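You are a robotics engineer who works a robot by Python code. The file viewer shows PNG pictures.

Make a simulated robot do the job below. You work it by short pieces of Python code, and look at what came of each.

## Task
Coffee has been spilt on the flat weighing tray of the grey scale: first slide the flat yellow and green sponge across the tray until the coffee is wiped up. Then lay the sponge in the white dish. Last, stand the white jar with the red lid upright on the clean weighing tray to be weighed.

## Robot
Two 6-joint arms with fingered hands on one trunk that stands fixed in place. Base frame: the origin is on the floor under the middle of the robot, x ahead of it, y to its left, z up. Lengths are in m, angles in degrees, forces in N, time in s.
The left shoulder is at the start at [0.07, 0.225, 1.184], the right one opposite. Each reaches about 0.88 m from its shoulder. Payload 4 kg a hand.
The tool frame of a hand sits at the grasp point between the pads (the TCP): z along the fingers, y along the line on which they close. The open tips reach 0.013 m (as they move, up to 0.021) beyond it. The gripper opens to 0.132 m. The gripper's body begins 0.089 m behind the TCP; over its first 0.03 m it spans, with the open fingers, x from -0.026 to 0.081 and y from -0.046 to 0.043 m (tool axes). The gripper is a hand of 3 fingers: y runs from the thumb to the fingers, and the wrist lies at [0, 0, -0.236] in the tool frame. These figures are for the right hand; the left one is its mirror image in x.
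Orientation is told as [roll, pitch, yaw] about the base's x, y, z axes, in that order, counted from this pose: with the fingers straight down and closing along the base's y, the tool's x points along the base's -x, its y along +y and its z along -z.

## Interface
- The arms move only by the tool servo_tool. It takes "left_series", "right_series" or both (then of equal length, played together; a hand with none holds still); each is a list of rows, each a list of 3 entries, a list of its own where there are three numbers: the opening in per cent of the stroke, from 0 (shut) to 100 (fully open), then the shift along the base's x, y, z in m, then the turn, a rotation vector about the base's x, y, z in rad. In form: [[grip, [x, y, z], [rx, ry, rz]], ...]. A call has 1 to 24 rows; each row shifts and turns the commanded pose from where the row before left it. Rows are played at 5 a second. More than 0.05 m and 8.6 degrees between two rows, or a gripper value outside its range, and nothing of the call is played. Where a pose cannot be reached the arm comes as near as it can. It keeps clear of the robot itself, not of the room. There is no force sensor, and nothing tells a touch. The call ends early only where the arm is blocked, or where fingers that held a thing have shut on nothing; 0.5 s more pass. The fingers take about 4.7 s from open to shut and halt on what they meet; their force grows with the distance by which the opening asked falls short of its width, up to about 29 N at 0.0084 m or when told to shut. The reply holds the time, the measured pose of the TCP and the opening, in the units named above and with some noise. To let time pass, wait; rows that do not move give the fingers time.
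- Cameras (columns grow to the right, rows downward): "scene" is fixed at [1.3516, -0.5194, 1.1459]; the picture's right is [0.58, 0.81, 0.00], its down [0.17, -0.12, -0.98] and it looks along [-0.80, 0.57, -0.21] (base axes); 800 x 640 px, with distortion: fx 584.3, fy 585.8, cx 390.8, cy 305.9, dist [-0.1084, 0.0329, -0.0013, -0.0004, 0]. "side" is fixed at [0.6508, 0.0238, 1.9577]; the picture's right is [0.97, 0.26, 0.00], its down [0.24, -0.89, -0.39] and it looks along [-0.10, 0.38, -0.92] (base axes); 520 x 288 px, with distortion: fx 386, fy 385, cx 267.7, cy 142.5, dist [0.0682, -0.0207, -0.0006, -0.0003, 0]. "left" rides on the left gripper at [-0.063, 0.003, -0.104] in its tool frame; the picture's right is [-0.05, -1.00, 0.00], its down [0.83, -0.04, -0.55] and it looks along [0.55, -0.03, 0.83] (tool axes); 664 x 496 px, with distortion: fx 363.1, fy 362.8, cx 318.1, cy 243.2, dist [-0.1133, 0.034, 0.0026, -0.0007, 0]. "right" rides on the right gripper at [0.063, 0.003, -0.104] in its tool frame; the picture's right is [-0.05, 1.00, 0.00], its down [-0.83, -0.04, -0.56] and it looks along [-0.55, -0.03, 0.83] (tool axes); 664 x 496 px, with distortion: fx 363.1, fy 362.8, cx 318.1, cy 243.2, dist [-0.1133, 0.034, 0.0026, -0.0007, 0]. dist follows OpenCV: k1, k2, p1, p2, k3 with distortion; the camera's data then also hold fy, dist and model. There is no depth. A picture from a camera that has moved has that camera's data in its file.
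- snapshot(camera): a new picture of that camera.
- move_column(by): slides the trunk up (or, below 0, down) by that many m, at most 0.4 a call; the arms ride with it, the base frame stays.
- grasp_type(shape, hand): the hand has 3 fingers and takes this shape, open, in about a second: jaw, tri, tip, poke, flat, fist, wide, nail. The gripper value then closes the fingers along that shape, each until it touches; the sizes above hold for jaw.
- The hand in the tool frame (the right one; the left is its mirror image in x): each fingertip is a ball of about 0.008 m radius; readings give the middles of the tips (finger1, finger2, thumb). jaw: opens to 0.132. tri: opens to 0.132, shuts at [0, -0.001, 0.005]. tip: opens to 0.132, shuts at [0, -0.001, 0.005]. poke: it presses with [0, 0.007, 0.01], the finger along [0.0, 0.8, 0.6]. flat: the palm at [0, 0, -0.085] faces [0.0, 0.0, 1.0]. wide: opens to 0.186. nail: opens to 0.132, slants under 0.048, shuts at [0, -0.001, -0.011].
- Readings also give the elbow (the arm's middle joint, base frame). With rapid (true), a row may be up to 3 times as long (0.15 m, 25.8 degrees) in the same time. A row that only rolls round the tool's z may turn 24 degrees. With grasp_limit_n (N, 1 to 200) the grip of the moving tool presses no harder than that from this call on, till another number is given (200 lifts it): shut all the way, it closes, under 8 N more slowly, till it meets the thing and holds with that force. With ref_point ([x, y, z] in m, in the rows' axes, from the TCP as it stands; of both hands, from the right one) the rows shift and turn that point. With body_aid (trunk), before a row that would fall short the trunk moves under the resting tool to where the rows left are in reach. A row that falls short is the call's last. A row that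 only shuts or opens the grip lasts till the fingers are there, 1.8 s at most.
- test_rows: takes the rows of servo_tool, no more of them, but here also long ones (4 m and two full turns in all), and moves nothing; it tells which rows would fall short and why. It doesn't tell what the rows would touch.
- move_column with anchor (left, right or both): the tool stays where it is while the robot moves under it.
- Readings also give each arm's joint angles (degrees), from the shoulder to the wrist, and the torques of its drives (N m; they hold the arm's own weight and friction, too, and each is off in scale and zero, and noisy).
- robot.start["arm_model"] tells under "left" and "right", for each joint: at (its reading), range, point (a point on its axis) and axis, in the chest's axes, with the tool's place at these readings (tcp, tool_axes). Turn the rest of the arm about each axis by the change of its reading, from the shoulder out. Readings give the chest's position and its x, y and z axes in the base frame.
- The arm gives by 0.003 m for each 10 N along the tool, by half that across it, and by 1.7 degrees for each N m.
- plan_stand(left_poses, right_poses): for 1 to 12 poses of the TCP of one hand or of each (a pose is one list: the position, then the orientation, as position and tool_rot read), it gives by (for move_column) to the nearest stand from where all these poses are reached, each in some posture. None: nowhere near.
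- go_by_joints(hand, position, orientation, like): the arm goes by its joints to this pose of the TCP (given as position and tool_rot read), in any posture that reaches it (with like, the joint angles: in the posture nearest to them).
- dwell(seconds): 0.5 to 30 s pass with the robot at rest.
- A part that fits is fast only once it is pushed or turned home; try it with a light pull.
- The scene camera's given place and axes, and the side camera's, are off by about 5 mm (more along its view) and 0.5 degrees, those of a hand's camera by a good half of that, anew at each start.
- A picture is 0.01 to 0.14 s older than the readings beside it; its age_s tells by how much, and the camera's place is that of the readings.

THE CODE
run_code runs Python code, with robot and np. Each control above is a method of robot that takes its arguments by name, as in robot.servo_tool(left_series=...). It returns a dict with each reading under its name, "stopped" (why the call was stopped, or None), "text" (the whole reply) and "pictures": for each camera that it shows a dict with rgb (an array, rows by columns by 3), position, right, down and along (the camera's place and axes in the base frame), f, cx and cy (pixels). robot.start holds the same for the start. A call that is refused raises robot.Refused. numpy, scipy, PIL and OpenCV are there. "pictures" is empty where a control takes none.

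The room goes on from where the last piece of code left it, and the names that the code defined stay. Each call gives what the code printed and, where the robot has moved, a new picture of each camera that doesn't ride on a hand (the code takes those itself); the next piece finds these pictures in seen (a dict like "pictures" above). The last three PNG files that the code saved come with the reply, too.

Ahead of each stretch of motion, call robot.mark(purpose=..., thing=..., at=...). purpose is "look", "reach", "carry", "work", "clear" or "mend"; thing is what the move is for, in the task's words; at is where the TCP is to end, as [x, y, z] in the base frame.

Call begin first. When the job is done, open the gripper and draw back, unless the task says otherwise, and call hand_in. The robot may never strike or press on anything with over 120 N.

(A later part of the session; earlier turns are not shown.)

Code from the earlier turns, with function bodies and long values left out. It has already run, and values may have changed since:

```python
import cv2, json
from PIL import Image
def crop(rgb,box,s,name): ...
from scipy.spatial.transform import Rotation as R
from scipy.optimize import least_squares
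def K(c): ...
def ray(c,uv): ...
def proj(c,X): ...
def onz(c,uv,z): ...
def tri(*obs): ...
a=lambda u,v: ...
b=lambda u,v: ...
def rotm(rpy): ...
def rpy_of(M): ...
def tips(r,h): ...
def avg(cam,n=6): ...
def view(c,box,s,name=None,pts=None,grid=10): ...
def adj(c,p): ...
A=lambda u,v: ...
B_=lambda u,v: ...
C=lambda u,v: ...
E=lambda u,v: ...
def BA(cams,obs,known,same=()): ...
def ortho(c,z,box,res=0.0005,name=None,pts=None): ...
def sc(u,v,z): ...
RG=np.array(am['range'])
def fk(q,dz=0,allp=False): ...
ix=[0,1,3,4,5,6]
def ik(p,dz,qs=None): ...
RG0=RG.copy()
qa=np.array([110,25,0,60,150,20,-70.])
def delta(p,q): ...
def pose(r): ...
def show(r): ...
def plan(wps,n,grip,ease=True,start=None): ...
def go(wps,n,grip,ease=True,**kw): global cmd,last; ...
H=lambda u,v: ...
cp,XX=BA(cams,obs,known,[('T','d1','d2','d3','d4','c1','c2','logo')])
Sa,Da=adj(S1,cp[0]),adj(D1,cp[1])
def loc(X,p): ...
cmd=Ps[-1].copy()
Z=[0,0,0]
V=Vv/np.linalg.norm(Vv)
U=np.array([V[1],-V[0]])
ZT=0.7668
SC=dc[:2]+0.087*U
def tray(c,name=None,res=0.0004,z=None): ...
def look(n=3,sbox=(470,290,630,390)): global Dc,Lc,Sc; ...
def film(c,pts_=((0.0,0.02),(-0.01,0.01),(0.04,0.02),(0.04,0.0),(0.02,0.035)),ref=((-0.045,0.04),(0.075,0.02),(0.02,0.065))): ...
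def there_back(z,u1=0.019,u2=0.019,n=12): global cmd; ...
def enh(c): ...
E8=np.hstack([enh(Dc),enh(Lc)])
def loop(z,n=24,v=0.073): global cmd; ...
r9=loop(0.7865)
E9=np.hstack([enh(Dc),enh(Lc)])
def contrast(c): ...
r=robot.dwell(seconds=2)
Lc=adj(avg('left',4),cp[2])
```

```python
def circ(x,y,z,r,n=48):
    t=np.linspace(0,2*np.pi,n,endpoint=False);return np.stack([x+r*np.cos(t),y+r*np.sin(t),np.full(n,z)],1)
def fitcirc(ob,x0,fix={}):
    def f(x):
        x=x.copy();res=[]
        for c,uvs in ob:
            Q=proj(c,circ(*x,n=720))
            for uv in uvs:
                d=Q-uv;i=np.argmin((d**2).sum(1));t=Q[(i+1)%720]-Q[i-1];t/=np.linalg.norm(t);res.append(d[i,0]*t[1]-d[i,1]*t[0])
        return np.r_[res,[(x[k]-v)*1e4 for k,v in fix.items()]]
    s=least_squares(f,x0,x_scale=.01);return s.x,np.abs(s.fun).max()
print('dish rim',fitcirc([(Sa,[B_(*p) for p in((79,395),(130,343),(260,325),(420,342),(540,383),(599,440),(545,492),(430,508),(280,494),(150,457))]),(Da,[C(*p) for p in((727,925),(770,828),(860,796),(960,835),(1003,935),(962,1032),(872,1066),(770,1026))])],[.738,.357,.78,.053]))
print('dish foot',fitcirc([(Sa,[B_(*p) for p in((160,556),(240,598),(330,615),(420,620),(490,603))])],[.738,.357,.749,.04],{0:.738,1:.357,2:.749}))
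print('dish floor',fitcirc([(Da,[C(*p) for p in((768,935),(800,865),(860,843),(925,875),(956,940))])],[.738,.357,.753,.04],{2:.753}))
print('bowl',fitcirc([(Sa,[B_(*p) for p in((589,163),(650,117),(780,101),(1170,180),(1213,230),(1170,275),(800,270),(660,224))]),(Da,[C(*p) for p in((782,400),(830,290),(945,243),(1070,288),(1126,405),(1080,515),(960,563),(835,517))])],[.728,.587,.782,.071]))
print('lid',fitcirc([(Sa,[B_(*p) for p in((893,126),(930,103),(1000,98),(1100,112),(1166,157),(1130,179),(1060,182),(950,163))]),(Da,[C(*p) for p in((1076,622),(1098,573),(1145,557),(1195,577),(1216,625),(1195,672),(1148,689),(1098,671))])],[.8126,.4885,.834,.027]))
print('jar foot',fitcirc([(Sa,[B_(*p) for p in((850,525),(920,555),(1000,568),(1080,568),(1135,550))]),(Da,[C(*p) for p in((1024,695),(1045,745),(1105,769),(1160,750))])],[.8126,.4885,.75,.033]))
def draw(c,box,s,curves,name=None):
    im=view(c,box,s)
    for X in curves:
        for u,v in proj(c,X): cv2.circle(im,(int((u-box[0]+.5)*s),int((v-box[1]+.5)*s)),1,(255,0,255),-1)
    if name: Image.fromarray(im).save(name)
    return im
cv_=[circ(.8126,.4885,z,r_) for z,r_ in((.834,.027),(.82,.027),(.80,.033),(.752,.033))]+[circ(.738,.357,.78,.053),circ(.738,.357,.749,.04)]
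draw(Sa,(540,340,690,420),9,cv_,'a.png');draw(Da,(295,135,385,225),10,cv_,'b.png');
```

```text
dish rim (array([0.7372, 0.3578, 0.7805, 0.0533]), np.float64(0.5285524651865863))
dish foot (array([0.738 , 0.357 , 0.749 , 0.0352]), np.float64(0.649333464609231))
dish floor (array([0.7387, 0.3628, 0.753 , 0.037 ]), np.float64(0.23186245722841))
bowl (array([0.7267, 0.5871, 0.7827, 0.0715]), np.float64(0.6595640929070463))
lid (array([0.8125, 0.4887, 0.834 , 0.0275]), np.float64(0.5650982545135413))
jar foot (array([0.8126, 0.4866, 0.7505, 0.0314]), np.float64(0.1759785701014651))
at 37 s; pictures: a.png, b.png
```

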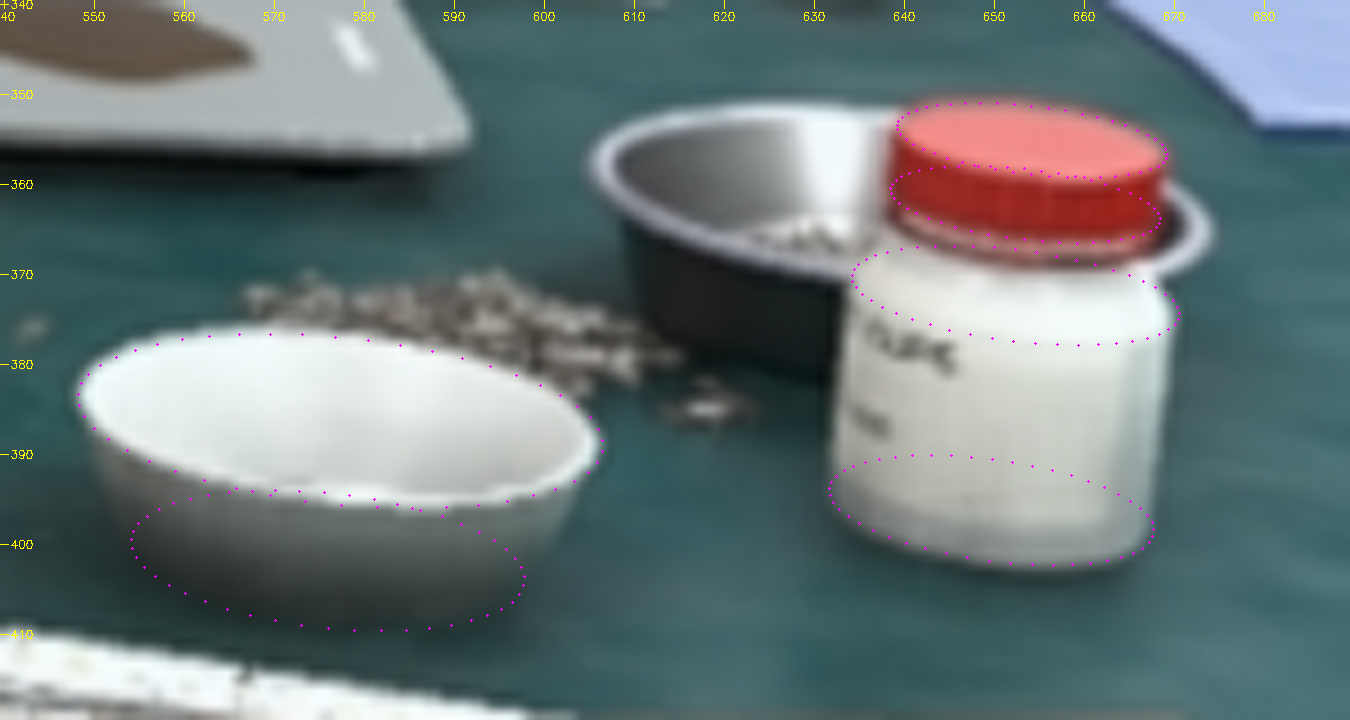

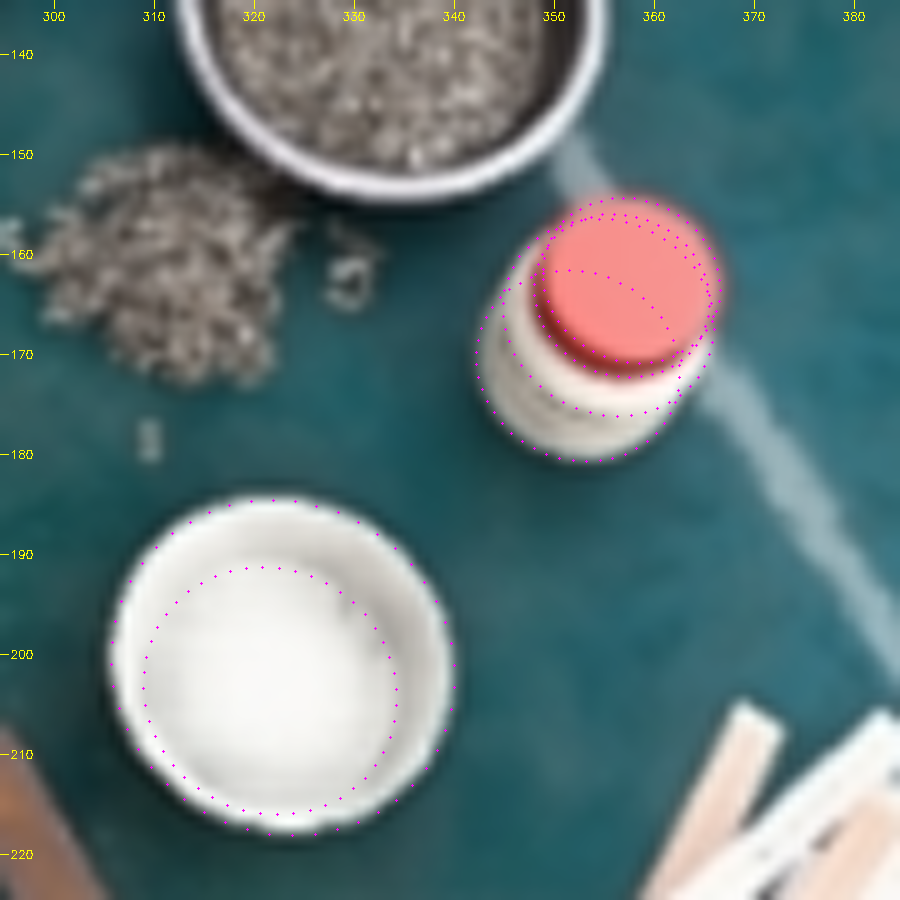

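```python
def spts(cr):
    xs=np.linspace(-.048,.048,97);ys=np.linspace(-.0325,.0325,27);out=[]
    for x in xs:
        w=.0325 if abs(x)<=.048-cr else .0325-cr+np.sqrt(max(cr**2-(abs(x)-.048+cr)**2,0))
        for y in np.linspace(0,w,10):
            for z in(-.015,-.005,.005,.015): out.append((x,y,z))
    return np.array(out)
def hd(r_): return np.where(r_>.0533,.749,np.interp(r_,[0,.033,.040,.045,.0505,.0533],[.753,.753,.758,.767,.7805,.7805]))
for cr in(0.009,0.001):
    Q=spts(cr);print(cr)
    for t in(0,5,10,15,20,25,30,35,40,50):
        Qr=Q@R.from_euler('y',-t,degrees=True).as_matrix().T
        best=min((float((hd(np.hypot(Qr[:,0]+o,Qr[:,1]))-Qr[:,2]).max()),o) for o in np.arange(-.005,.03,.0005))
        print('  ',t,np.round(best,4),'lowest',round(best[0]+Qr[:,2].min(),4))
```

```text
0.009
   0 [ 0.7955 -0.005 ] lowest 0.7805
   5 [0.7927 0.007 ] lowest 0.7736
   10 [0.7904 0.0085] lowest 0.7673
   15 [0.7883 0.0105] lowest 0.7614
   20 [0.787  0.0125] lowest 0.7565
   25 [0.7869 0.0175] lowest 0.753
   30 [0.79   0.0145] lowest 0.753
   35 [0.7928 0.0105] lowest 0.753
   40 [0.7953 0.007 ] lowest 0.753
   50 [0.7994 0.0035] lowest 0.753
0.001
   0 [ 0.7955 -0.005 ] lowest 0.7805
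   5 [0.7931 0.011 ] lowest 0.774
   10 [0.791 0.012] lowest 0.7679
   15 [0.7894 0.014 ] lowest 0.7624
   20 [0.7882 0.016 ] lowest 0.7577
   25 [0.7886 0.021 ] lowest 0.7547
   30 [0.79   0.0245] lowest 0.753
   35 [0.7928 0.021 ] lowest 0.753
   40 [0.7953 0.0175] lowest 0.753
   50 [0.7994 0.01  ] lowest 0.753
at 37 s; pictures: none, as the robot has not moved
```

```python
DC=np.array([0.7375,0.3578])
def dishpose(t,yaw,off,zc):
    d=np.array([np.cos(np.radians(yaw)),np.sin(np.radians(yaw))]);M=rotm([0,-t,yaw])
    c=np.r_[DC+off*d,zc]
    return np.r_[c-M@np.array([-0.001,-0.002,0.010]),0,-t,yaw]
RG[4]=[-300,300]
for t in(10,15,18,21):
    for yaw in(30,40,50,60):
        p=dishpose(t,yaw,0.012,0.783);q,e=ik(p,-0.08,qa);w=fk(q,-0.08,True)[1]
        p2=p+[0,0,.05,0,0,0];q2,e2=ik(p2,-0.08,qa)
        print(t,yaw,q[ix].round(0),round(e,3),round(np.linalg.norm(w[5]-w[1]),3),q2[4].round(0))
RG[:]=RG0
```

```text
10 30 [100.  11.  31. 174.  58. -69.] 0.0 0.632 173.0
10 40 [ 99.  11.  29. 173.  60. -57.] 0.0 0.634 171.0
10 50 [ 97.  10.  26. 172.  62. -47.] 0.0 0.637 170.0
10 60 [ 94.  10.  20. 171.  67. -37.] 0.0 0.641 170.0
15 30 [106.  11.  46. 169.  46. -64.] 0.0 0.613 168.0
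15 40 [105.  10.  43. 167.  48. -52.] 0.0 0.617 166.0
15 50 [104.   9.  40. 165.  52. -41.] 0.0 0.622 164.0
15 60 [101.   8.  35. 164.  56. -31.] 0.0 0.628 163.0
18 30 [109.  11.  52. 166.  40. -61.] 0.0 0.602 165.0
18 40 [108.  10.  49. 163.  43. -48.] 0.0 0.607 162.0
18 50 [106.   9.  46. 161.  47. -37.] 0.0 0.613 160.0
18 60 [103.   8.  40. 160.  52. -27.] 0.0 0.621 160.0
21 30 [111.  11.  57. 161.  34. -57.] 0.0 0.592 161.0
21 40 [109.   9.  54. 158.  38. -43.] 0.0 0.597 158.0
21 50 [108.   8.  50. 156.  43. -32.] 0.0 0.605 156.0
21 60 [105.   7.  45. 155.  49. -22.] 0.0 0.615 155.0
at 37 s; pictures: none, as the robot has not moved
```

```python
PD=dishpose(21,42,0.012,0.785);PH=PD+[0,0,0.042,0,0,0];print(PD)
wps=[[0.543,0.525,0.828,0,-1,45],[0.715,0.39,0.852,0,-20,42],PH]
rows,Ps=plan(wps,16,35)
print(robot.test_rows(left_series=rows+[[35,[0,0,-0.045],Z]])['text'])
q=np.array(r9['left_joint angles'])
RG[4]=[-300,300]
for p in Ps: q,e=ik(p,-0.08,q);print(p,q[ix].round(0))
RG[:]=RG0
```

```text
[  0.7417   0.3643   0.794    0.     -21.      42.    ]
every row is in reach
left fingertips at the last pose, as now bent (base frame): [[0.732, 0.394, 0.791], [0.715, 0.38, 0.782], [0.767, 0.339, 0.787]]
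[ 0.5372  0.5353  0.7945  0.     -0.0468 45.    ] [129.  45.  74. 145.  50. -60.]
[ 0.5381  0.5332  0.8061  0.     -0.2085 45.    ] [131.  45.  75. 144.  51. -59.]
[ 0.5401  0.5298  0.8192  0.     -0.5383 45.    ] [133.  45.  76. 143.  52. -57.]
[ 0.5432  0.5246  0.8283  0.     -1.0366 44.9996] [134.  45.  77. 142.  52. -56.]
[ 0.5509  0.5161  0.8332  0.     -2.1234 44.8895] [134.  43.  78. 142.  51. -54.]
[ 0.5665  0.5029  0.838   0.     -4.1582 44.5814] [134.  40.  79. 143.  49. -53.]
[ 0.5889  0.4855  0.8422  0.     -6.9832 44.1066] [133.  35.  78. 145.  46. -51.]
[  0.6161   0.4654   0.8458   0.     -10.267   43.5349] [131.  30.  77. 147.  43. -49.]
[  0.645    0.4443   0.8486   0.     -13.5767  42.9585] [128.  25.  75. 149.  40. -46.]
[  0.6723   0.4241   0.8505   0.     -16.4764  42.47  ] [126.  20.  72. 151.  39. -45.]
[  0.6952   0.4065   0.8516   0.     -18.6263  42.1407] [123.  16.  69. 152.  39. -43.]
[  0.7122   0.3925   0.852    0.     -19.8556  42.0043] [121.  14.  65. 154.  40. -43.]
[  0.7236   0.3821   0.85     0.     -20.3996  42.    ] [119.  12.  62. 155.  40. -42.]
[  0.7319   0.3742   0.8447   0.     -20.7536  42.    ] [117.  11.  59. 156.  41. -42.]
[  0.7378   0.3683   0.8396   0.     -20.9364  42.    ] [116.  10.  57. 157.  41. -42.]
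[  0.7417   0.3643   0.836    0.     -21.      42.    ] [115.   9.  56. 157.  42. -42.]
at 37 s; pictures: scene, side
```

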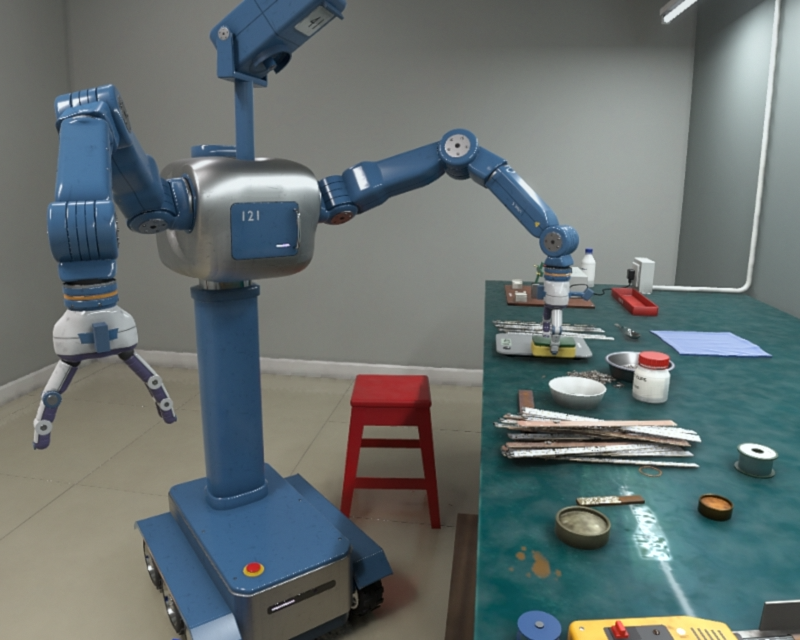

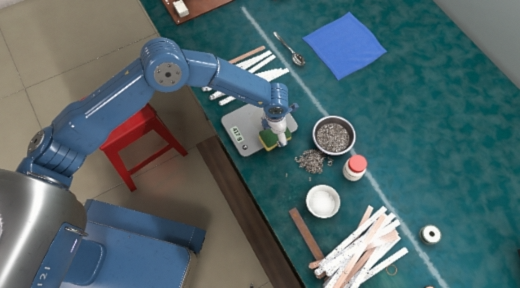

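```python
robot.mark(purpose='carry',thing='yellow and green sponge',at=[float(x) for x in PD[:3]])
r=go(wps,16,35);r10=r
look(4,(540,320,700,420))
Image.fromarray(np.hstack([tray(Dc),enh(Dc)])).save('c.png')
draw(Lc,(0,0,664,496),2,[circ(*DC,.7805,.0533)],'a.png');L10=Lc;S10=Sc;D10=Dc
```

```text
cmd [  0.7417   0.3643   0.836    0.     -21.      42.    ]
stopped None t 40.5 pose [  0.7419   0.363    0.8364  -0.1    -20.9     42.2   ] open 0.0462 
 tips [[-0.0117, 0.0286, 0.0058], [0.0115, 0.0305, 0.0062], [0.0002, -0.0356, 0.0056]] 
 q [114.1, 8.9, 0.0, 54.8, 157.8, 42.3, -42.1] tq [28.04, -1.62, -0.05, -6.16, -0.22, -0.45, 0.0] chest [0.0215, -0.0007, 1.1039]
at 41 s; pictures: scene, side, b.png, c.png, a.png
```

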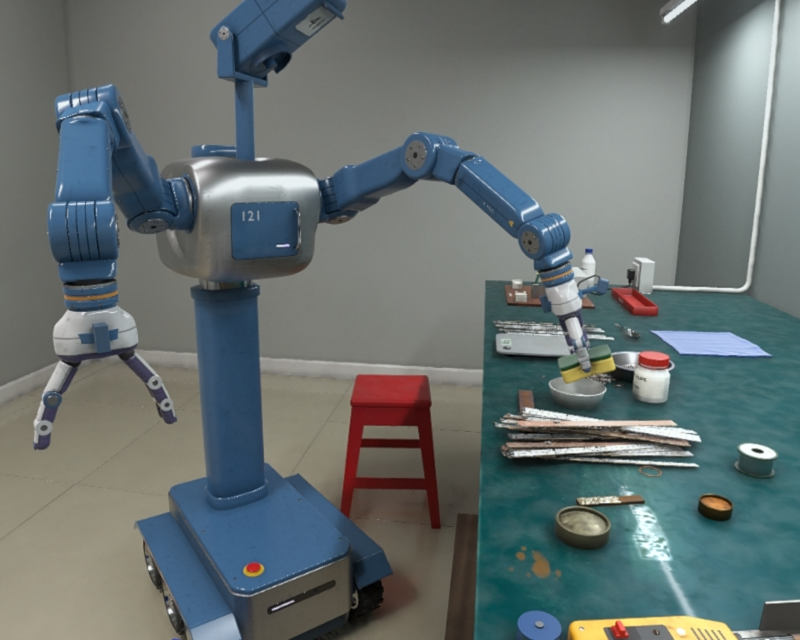

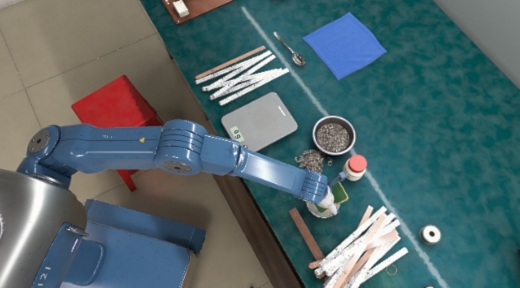

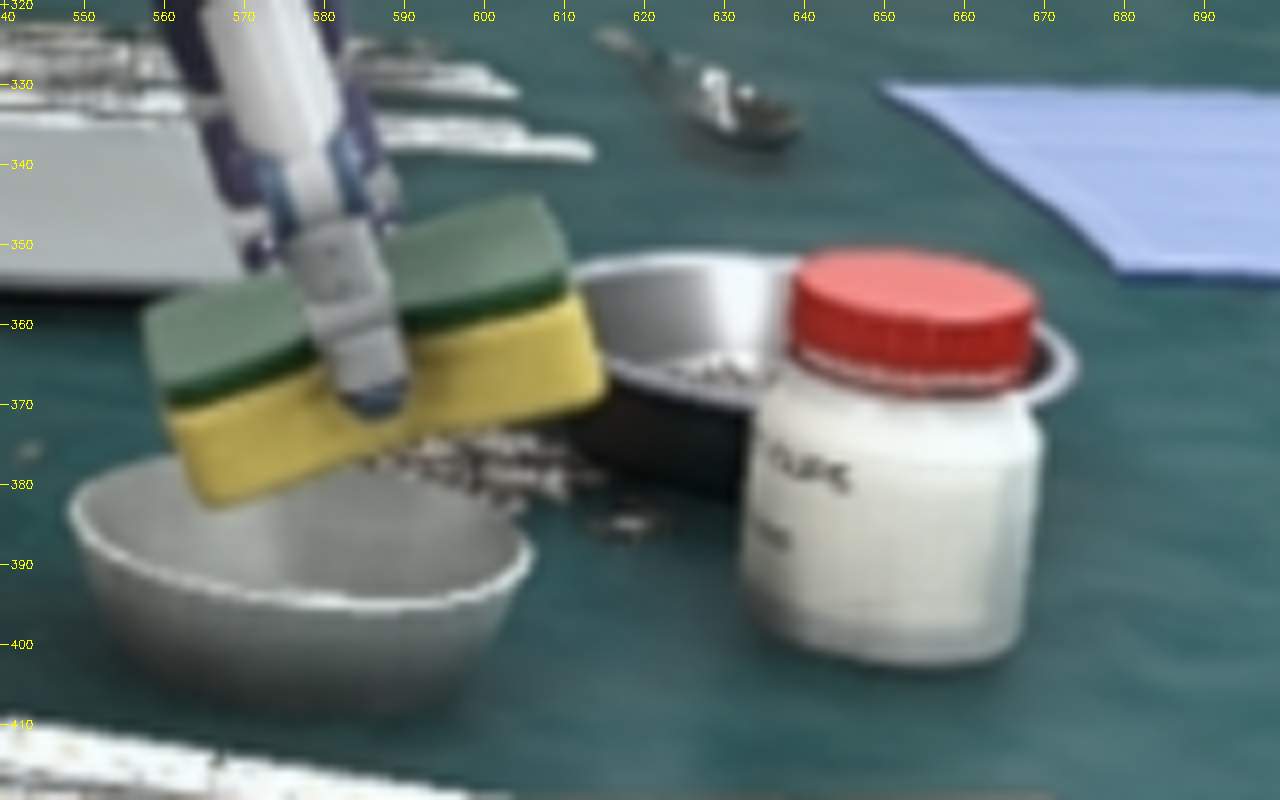

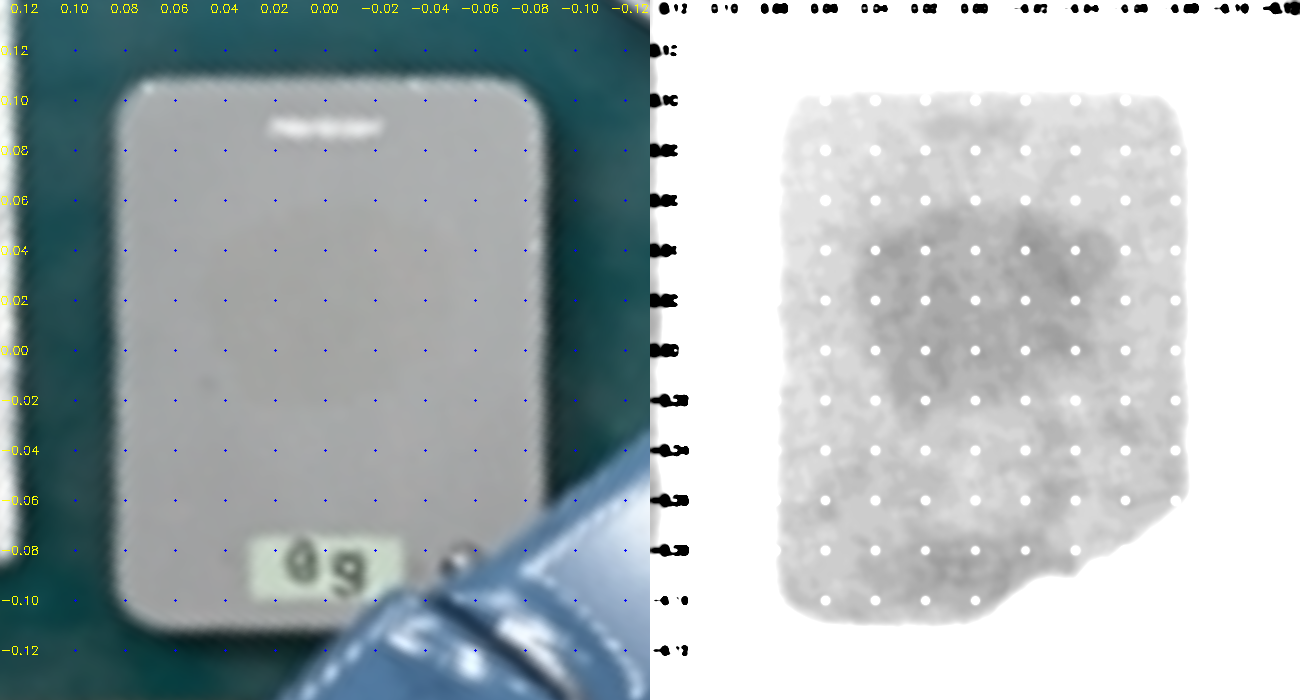

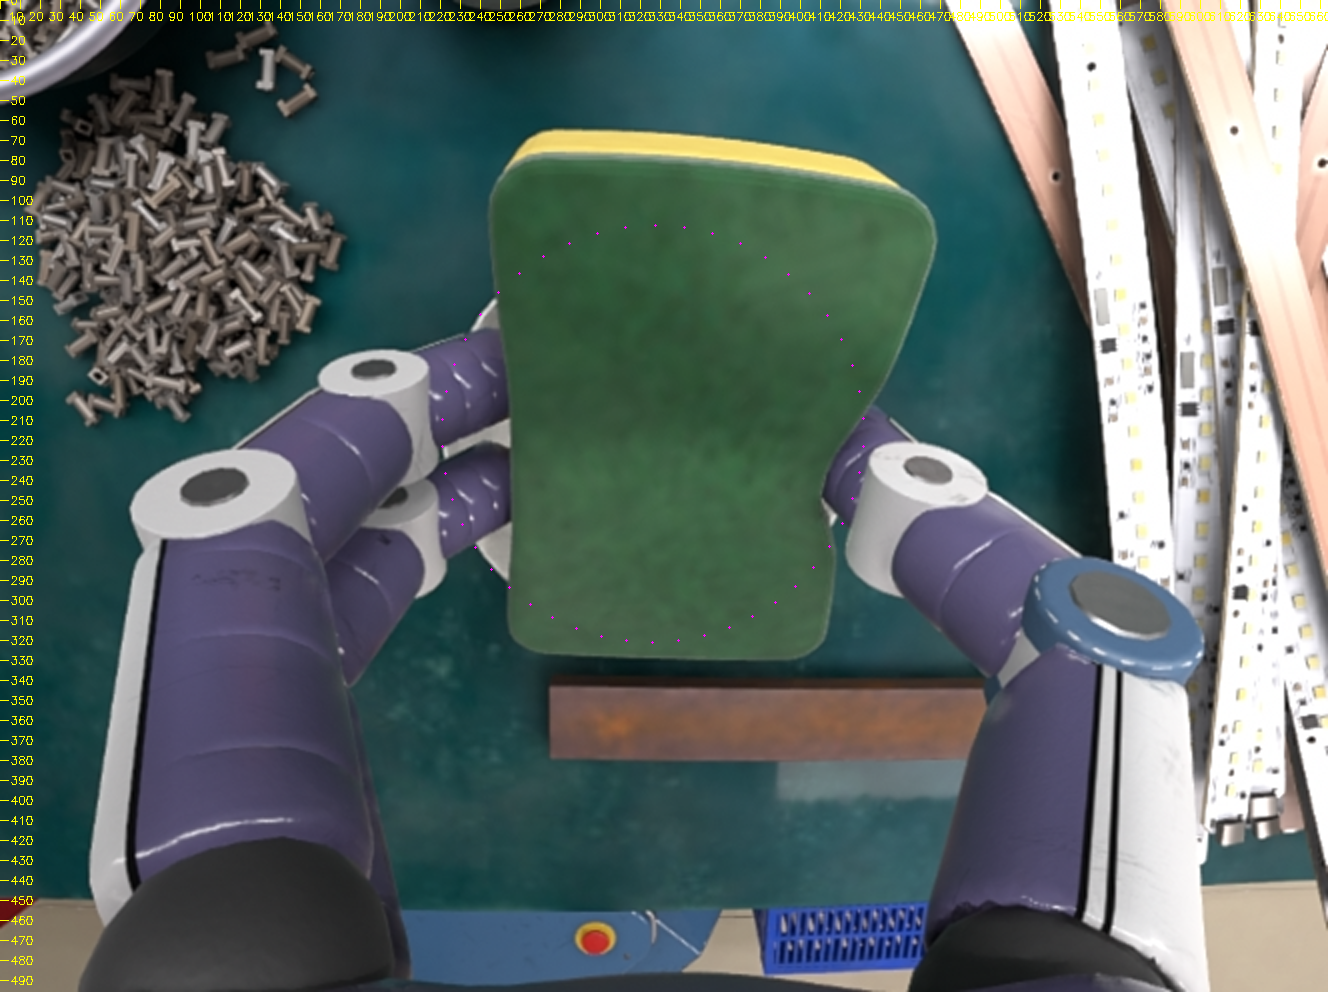

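```python
PD=dishpose(21,42,0.011,0.783);PD[:3]+=0.002*rotm(PD[3:])[:,1]
robot.mark(purpose='carry',thing='yellow and green sponge',at=[float(x) for x in PD[:3]])
r=go([PD],8,35);r11=r
look(4,(540,320,700,420))
draw(Sc,(530,330,650,420),10,[circ(*DC,.7805,.0533)],'b.png')
draw(Dc,(285,165,365,235),10,[circ(*DC,.7805,.0533)],'c.png')
draw(Lc,(0,0,664,496),2,[circ(*DC,.7805,.0533)],'a.png');
```

```text
cmd [  0.7396   0.3651   0.792    0.     -21.      42.    ]
stopped None t 43.2 pose [  0.7412   0.3644   0.7932  -0.2    -20.9     42.2   ] open 0.0462 
 tips [[-0.0117, 0.0286, 0.0058], [0.0115, 0.0305, 0.0062], [0.0002, -0.0356, 0.0056]] 
 q [109.2, 8.9, 0.0, 53.3, 157.4, 38.7, -40.9] tq [25.93, -1.78, -0.07, -5.55, -0.23, -0.33, 0.05] chest [0.0212, -0.0007, 1.1039]
at 43 s; pictures: scene, side, b.png, c.png, a.png
```

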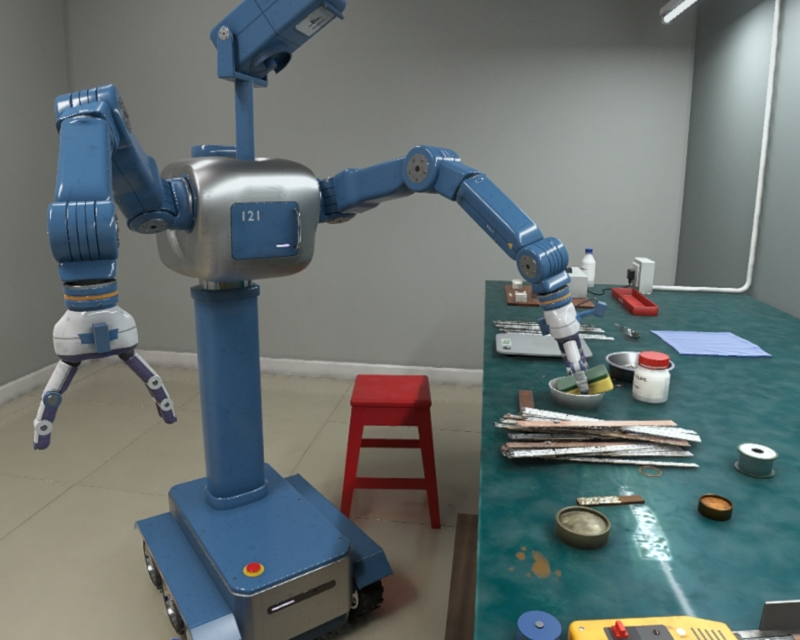

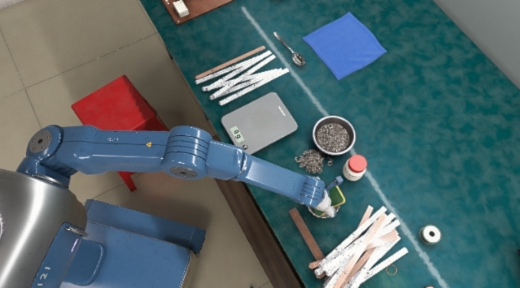

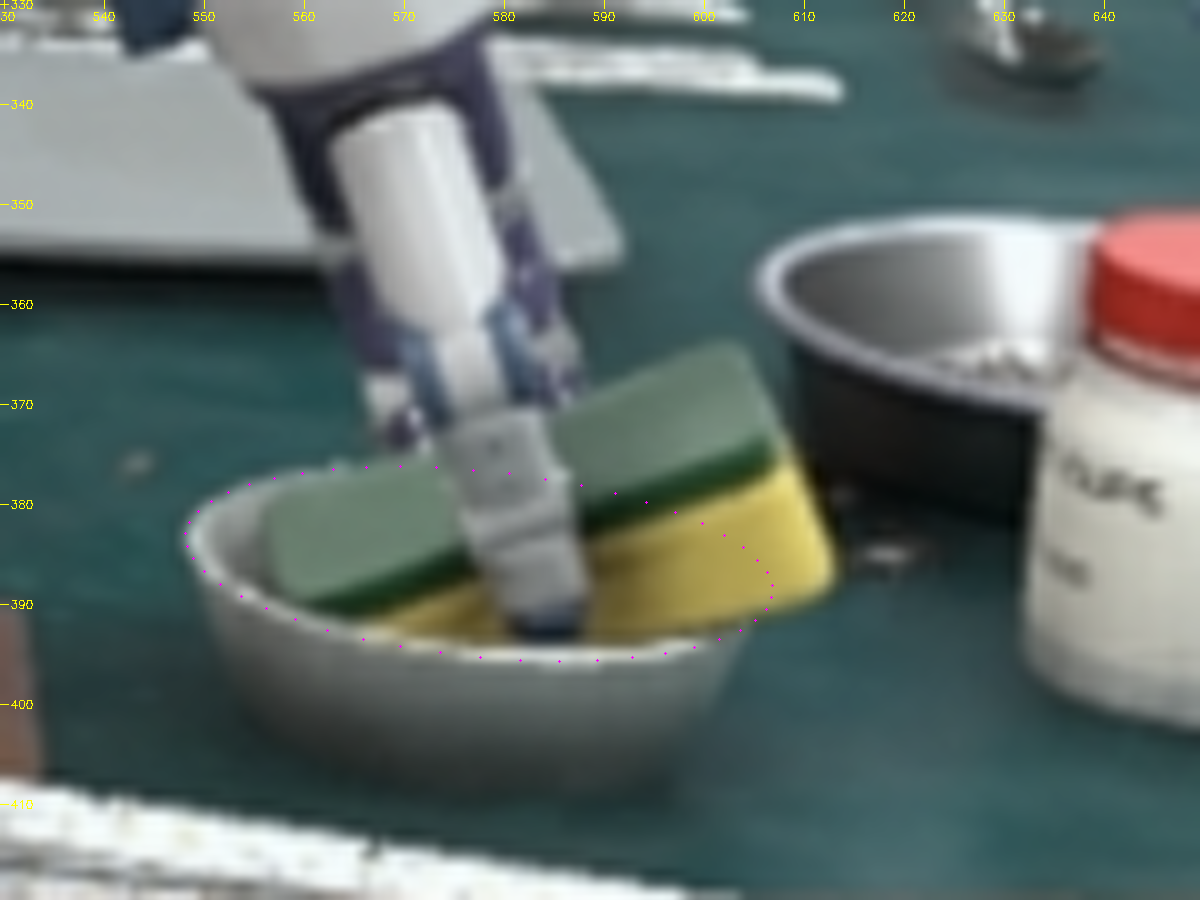

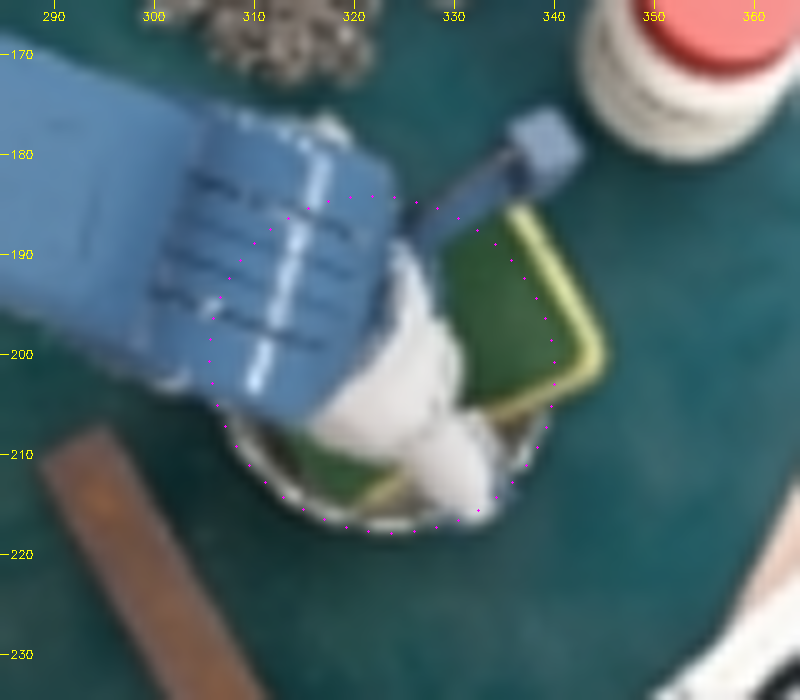

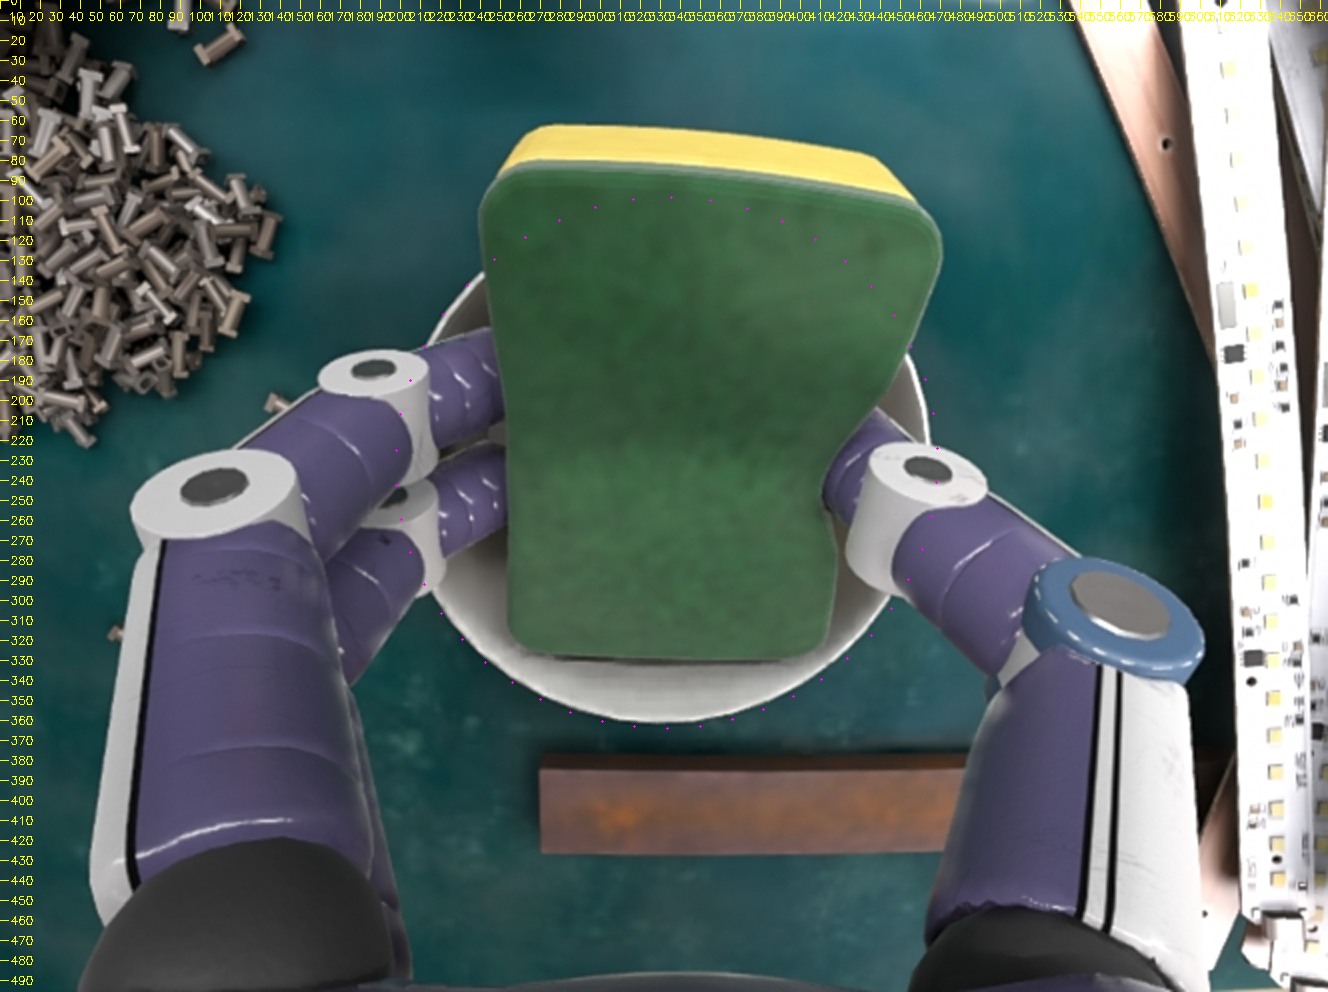

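```python
PC=np.array([0.735,0.368,0.852,0,-27,41])
robot.mark(purpose='clear',thing='yellow and green sponge',at=[float(x) for x in PC[:3]])
rows0=[[43,[0,0,0.0005],Z],[50,[0,0,0.0015],Z],[56,[0,0,0.002],Z],[59,[0,0,0.003],Z]]
s0=cmd+[0,0,0.007,0,0,0]
rows,Ps=plan([s0+[-0.004,-0.003,0.026,0,-1,0],PC],7,[61,63,64,64,64,64,64],start=s0)
r=robot.servo_tool(left_series=rows0+rows);cmd=Ps[-1].copy();show(r);r12=r
look(4,(540,320,700,420))
draw(Sc,(530,330,680,420),9,[circ(*DC,.7805,.0533)],'b.png')
Image.fromarray(np.hstack([tray(Dc),enh(Dc)])).save('c.png')
```

```text
stopped None t 47.0 pose [  0.7343   0.3662   0.8522   0.     -26.8     41.    ] open 0.0854 
 tips [[-0.0125, 0.0506, 0.0049], [0.012, 0.0508, 0.0053], [0.0001, -0.0512, 0.0039]] 
 q [120.1, 8.6, 0.0, 66.0, 146.2, 34.1, -32.2] tq [25.7, -2.53, -0.08, -6.18, -0.16, -0.24, 0.0] chest [0.0214, -0.0007, 1.1039]
at 47 s; pictures: scene, side, a.png, b.png, c.png
```

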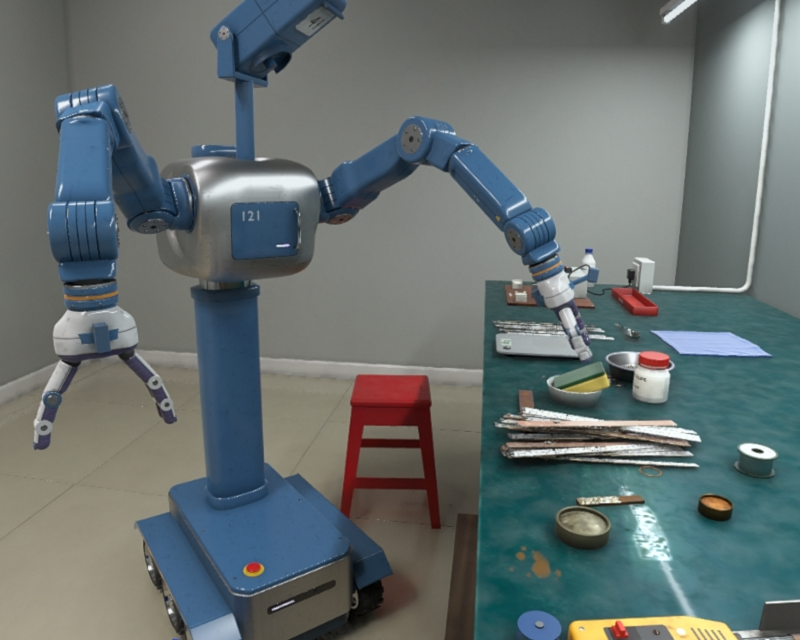

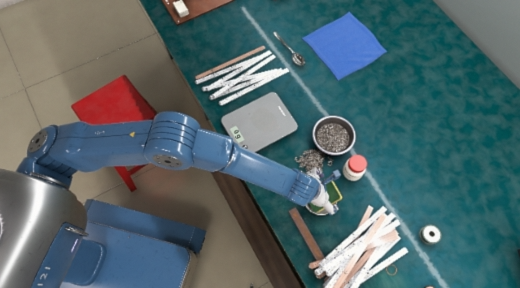

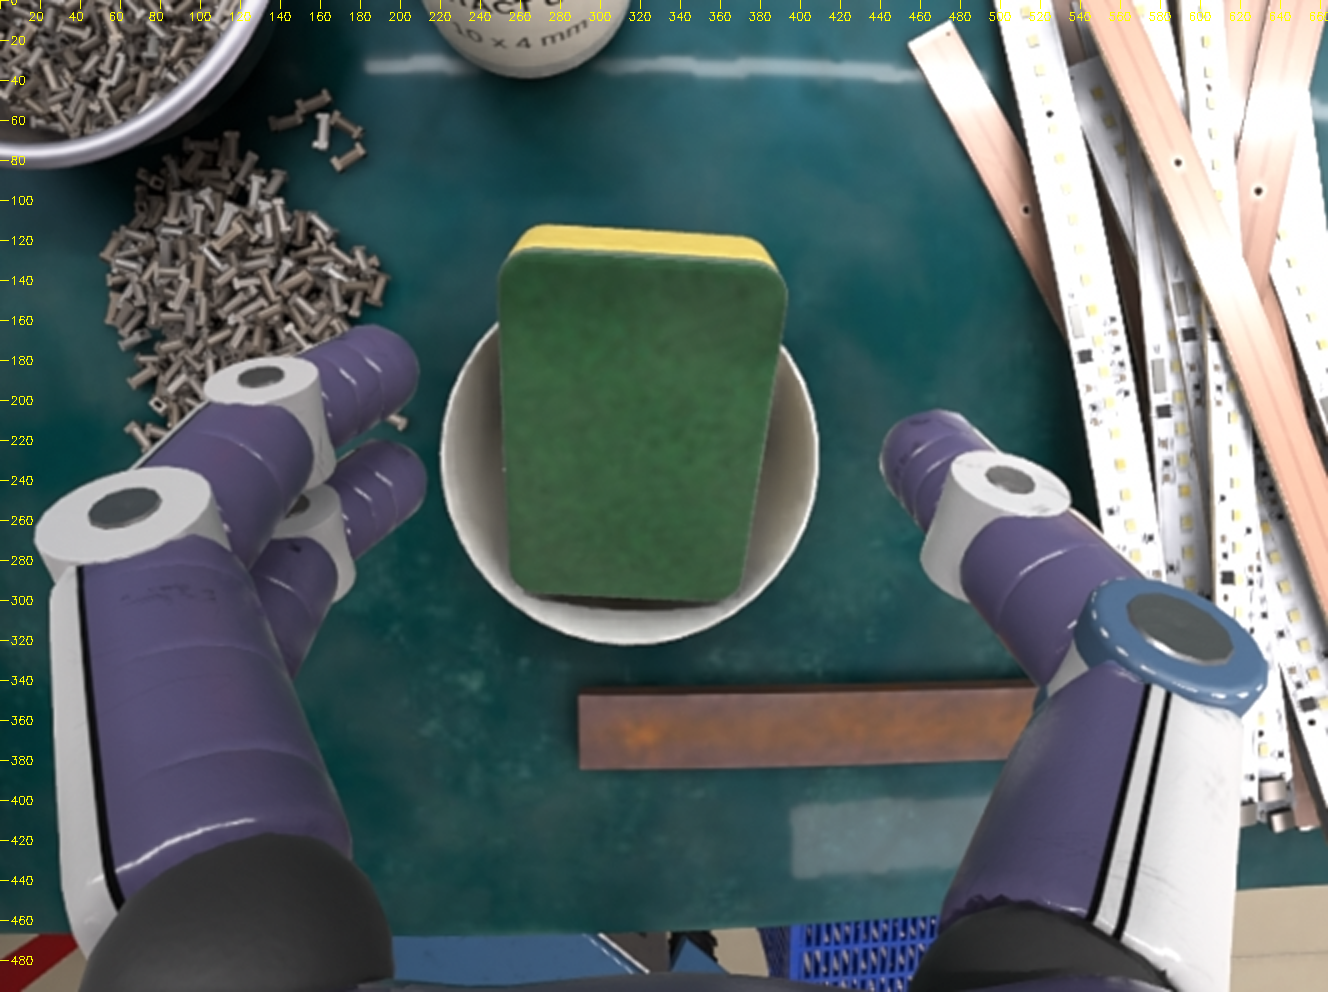

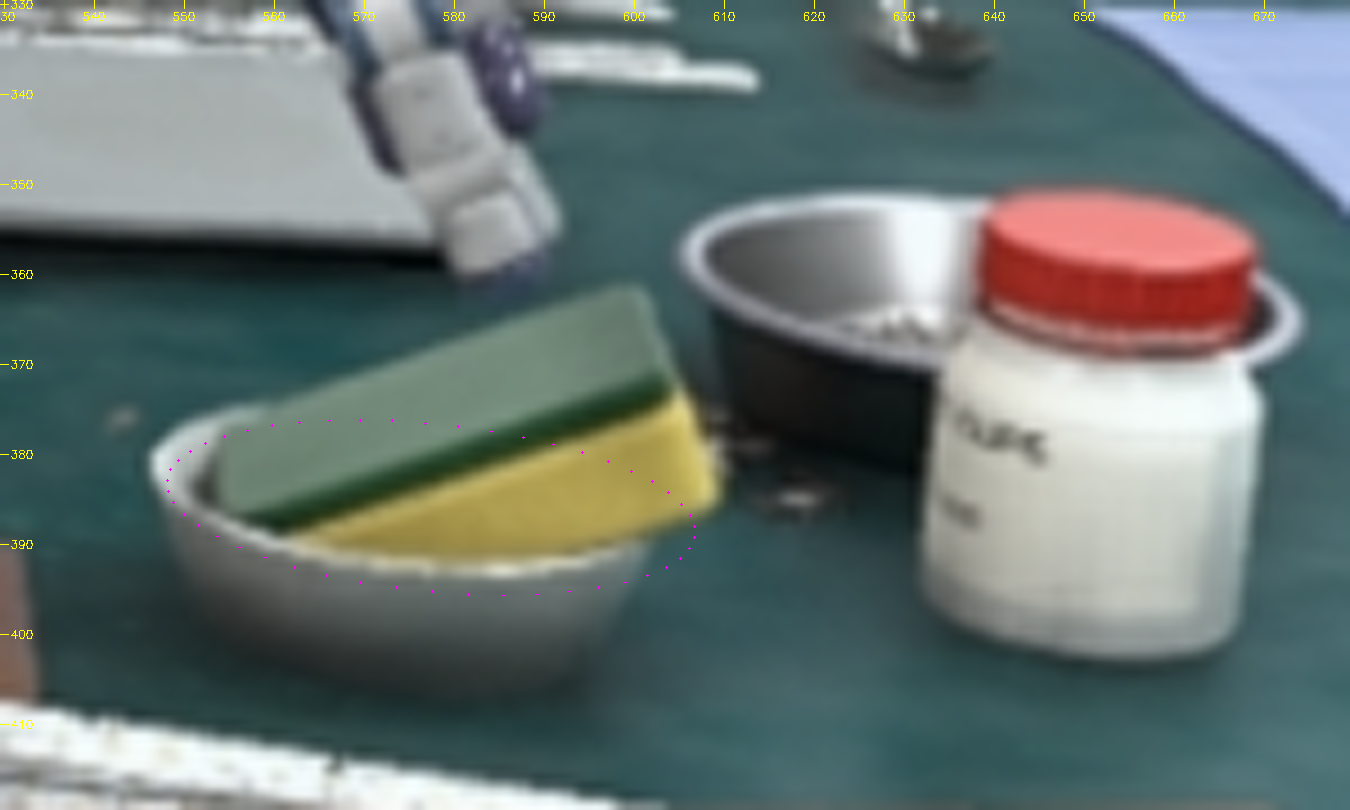

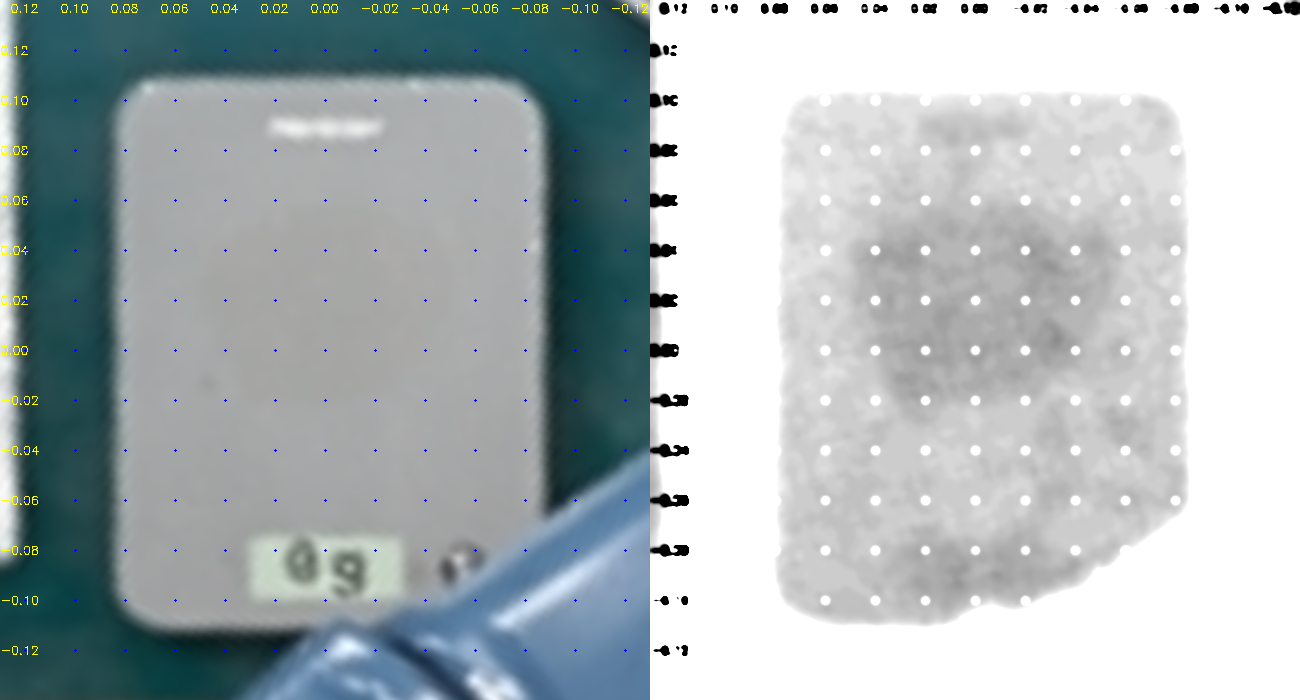

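```python
def trace(c):
    us,vs=np.meshgrid(np.linspace(-0.01,0.04,20),np.linspace(-0.025,0.025,20))
    def m(us,vs):
        G=np.c_[SC+us.reshape(-1,1)*U+vs.reshape(-1,1)*V,np.full(us.size,ZT)];uv=proj(c,G).round().astype(int);return c['rgb'][uv[:,1],uv[:,0]].mean(0)
    i=m(us,vs);o=(m(*np.meshgrid(np.linspace(-0.055,-0.035,9),np.linspace(-.03,.03,20)))+m(*np.meshgrid(np.linspace(.067,.077,5),np.linspace(-.03,.03,20))))/2
    return i,o,i/o
print(trace(Da),'\n',trace(D10),'\n',trace(Dc))
print('dish',fitcirc([(Lc,[H(*p) for p in((497,322),(455,380),(441,455),(462,550),(530,618),(635,645),(735,615),(800,535),(819,450),(800,372))])],[.738,.357,.7805,.053],{2:.7805}))
JC=np.array([0.8126,0.488])
def jarpose(t,yaw,c,zt,lat=0):
    M=rotm([0,-t,yaw]);return np.r_[np.r_[c,zt]-M@np.array([0,-lat,0.005]),0,-t,yaw]
for t,yaw in((44,32),(46,35),(48,35),(48,38),(50,40)):
    PG=jarpose(t,yaw,JC,0.790);PP=PG.copy();PP[:3]-=0.075*rotm(PG[3:])[:,2]
    q,e=ik(PG,-0.08,qa);w=fk(q,-0.08,True)[1]
    print(t,yaw,q[ix].round(0),np.linalg.norm(w[5]-w[1]).round(3),ik(PP,-0.08,q)[0][ix].round(0),robot.test_rows(left_series=[[60,*delta(cmd,PP)],[60,*delta(PP,PG)]])['text'][:120])
```

```text
(array([85.615, 57.13 , 25.66 ]), array([168.8189, 170.5272, 171.0067]), array([0.5071, 0.335 , 0.1501])) 
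 (array([164.6325, 165.8025, 163.88  ]), array([167.865 , 169.6428, 170.2506]), array([0.9807, 0.9774, 0.9626])) 
 (array([166.18  , 167.1025, 165.2375]), array([169.005 , 170.8228, 171.2511]), array([0.9833, 0.9782, 0.9649]))
dish (array([0.7268, 0.3635, 0.7805, 0.0525]), np.float64(0.8813647118259359))
44 32 [ 99.  18.  42. 136.  17. -38.] 0.619 [118.  19.  70.  96.  17.  -1.] every row is in reach
left fingertips at the last pose, as now bent (base frame): [[0.794, 0.534, 0.799], [0.779, 0.526,
46 35 [ 99.  17.  43. 123.  18. -23.] 0.618 [117.  17.  70.  87.  19.  12.] every row is in reach
left fingertips at the last pose, as now bent (base frame): [[0.791, 0.533, 0.799], [0.777, 0.524,
48 35 [100.  16.  45. 111.  17. -11.] 0.614 [117.  17.  72.  76.  20.  23.] every row is in reach
left fingertips at the last pose, as now bent (base frame): [[0.791, 0.533, 0.8], [0.777, 0.524, 0
48 38 [ 99.  15.  43. 113.  20. -10.] 0.617 [116.  15.  71.  82.  22.  20.] every row is in reach
left fingertips at the last pose, as now bent (base frame): [[0.789, 0.531, 0.8], [0.775, 0.522, 0
50 40 [ 98.  15.  44. 105.  21.  -0.] 0.616 [116.  14.  71.  78.  25.  27.] every row is in reach
left fingertips at the last pose, as now bent (base frame): [[0.787, 0.53, 0.8], [0.774, 0.521, 0.
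at 47 s; pictures: scene, side
```

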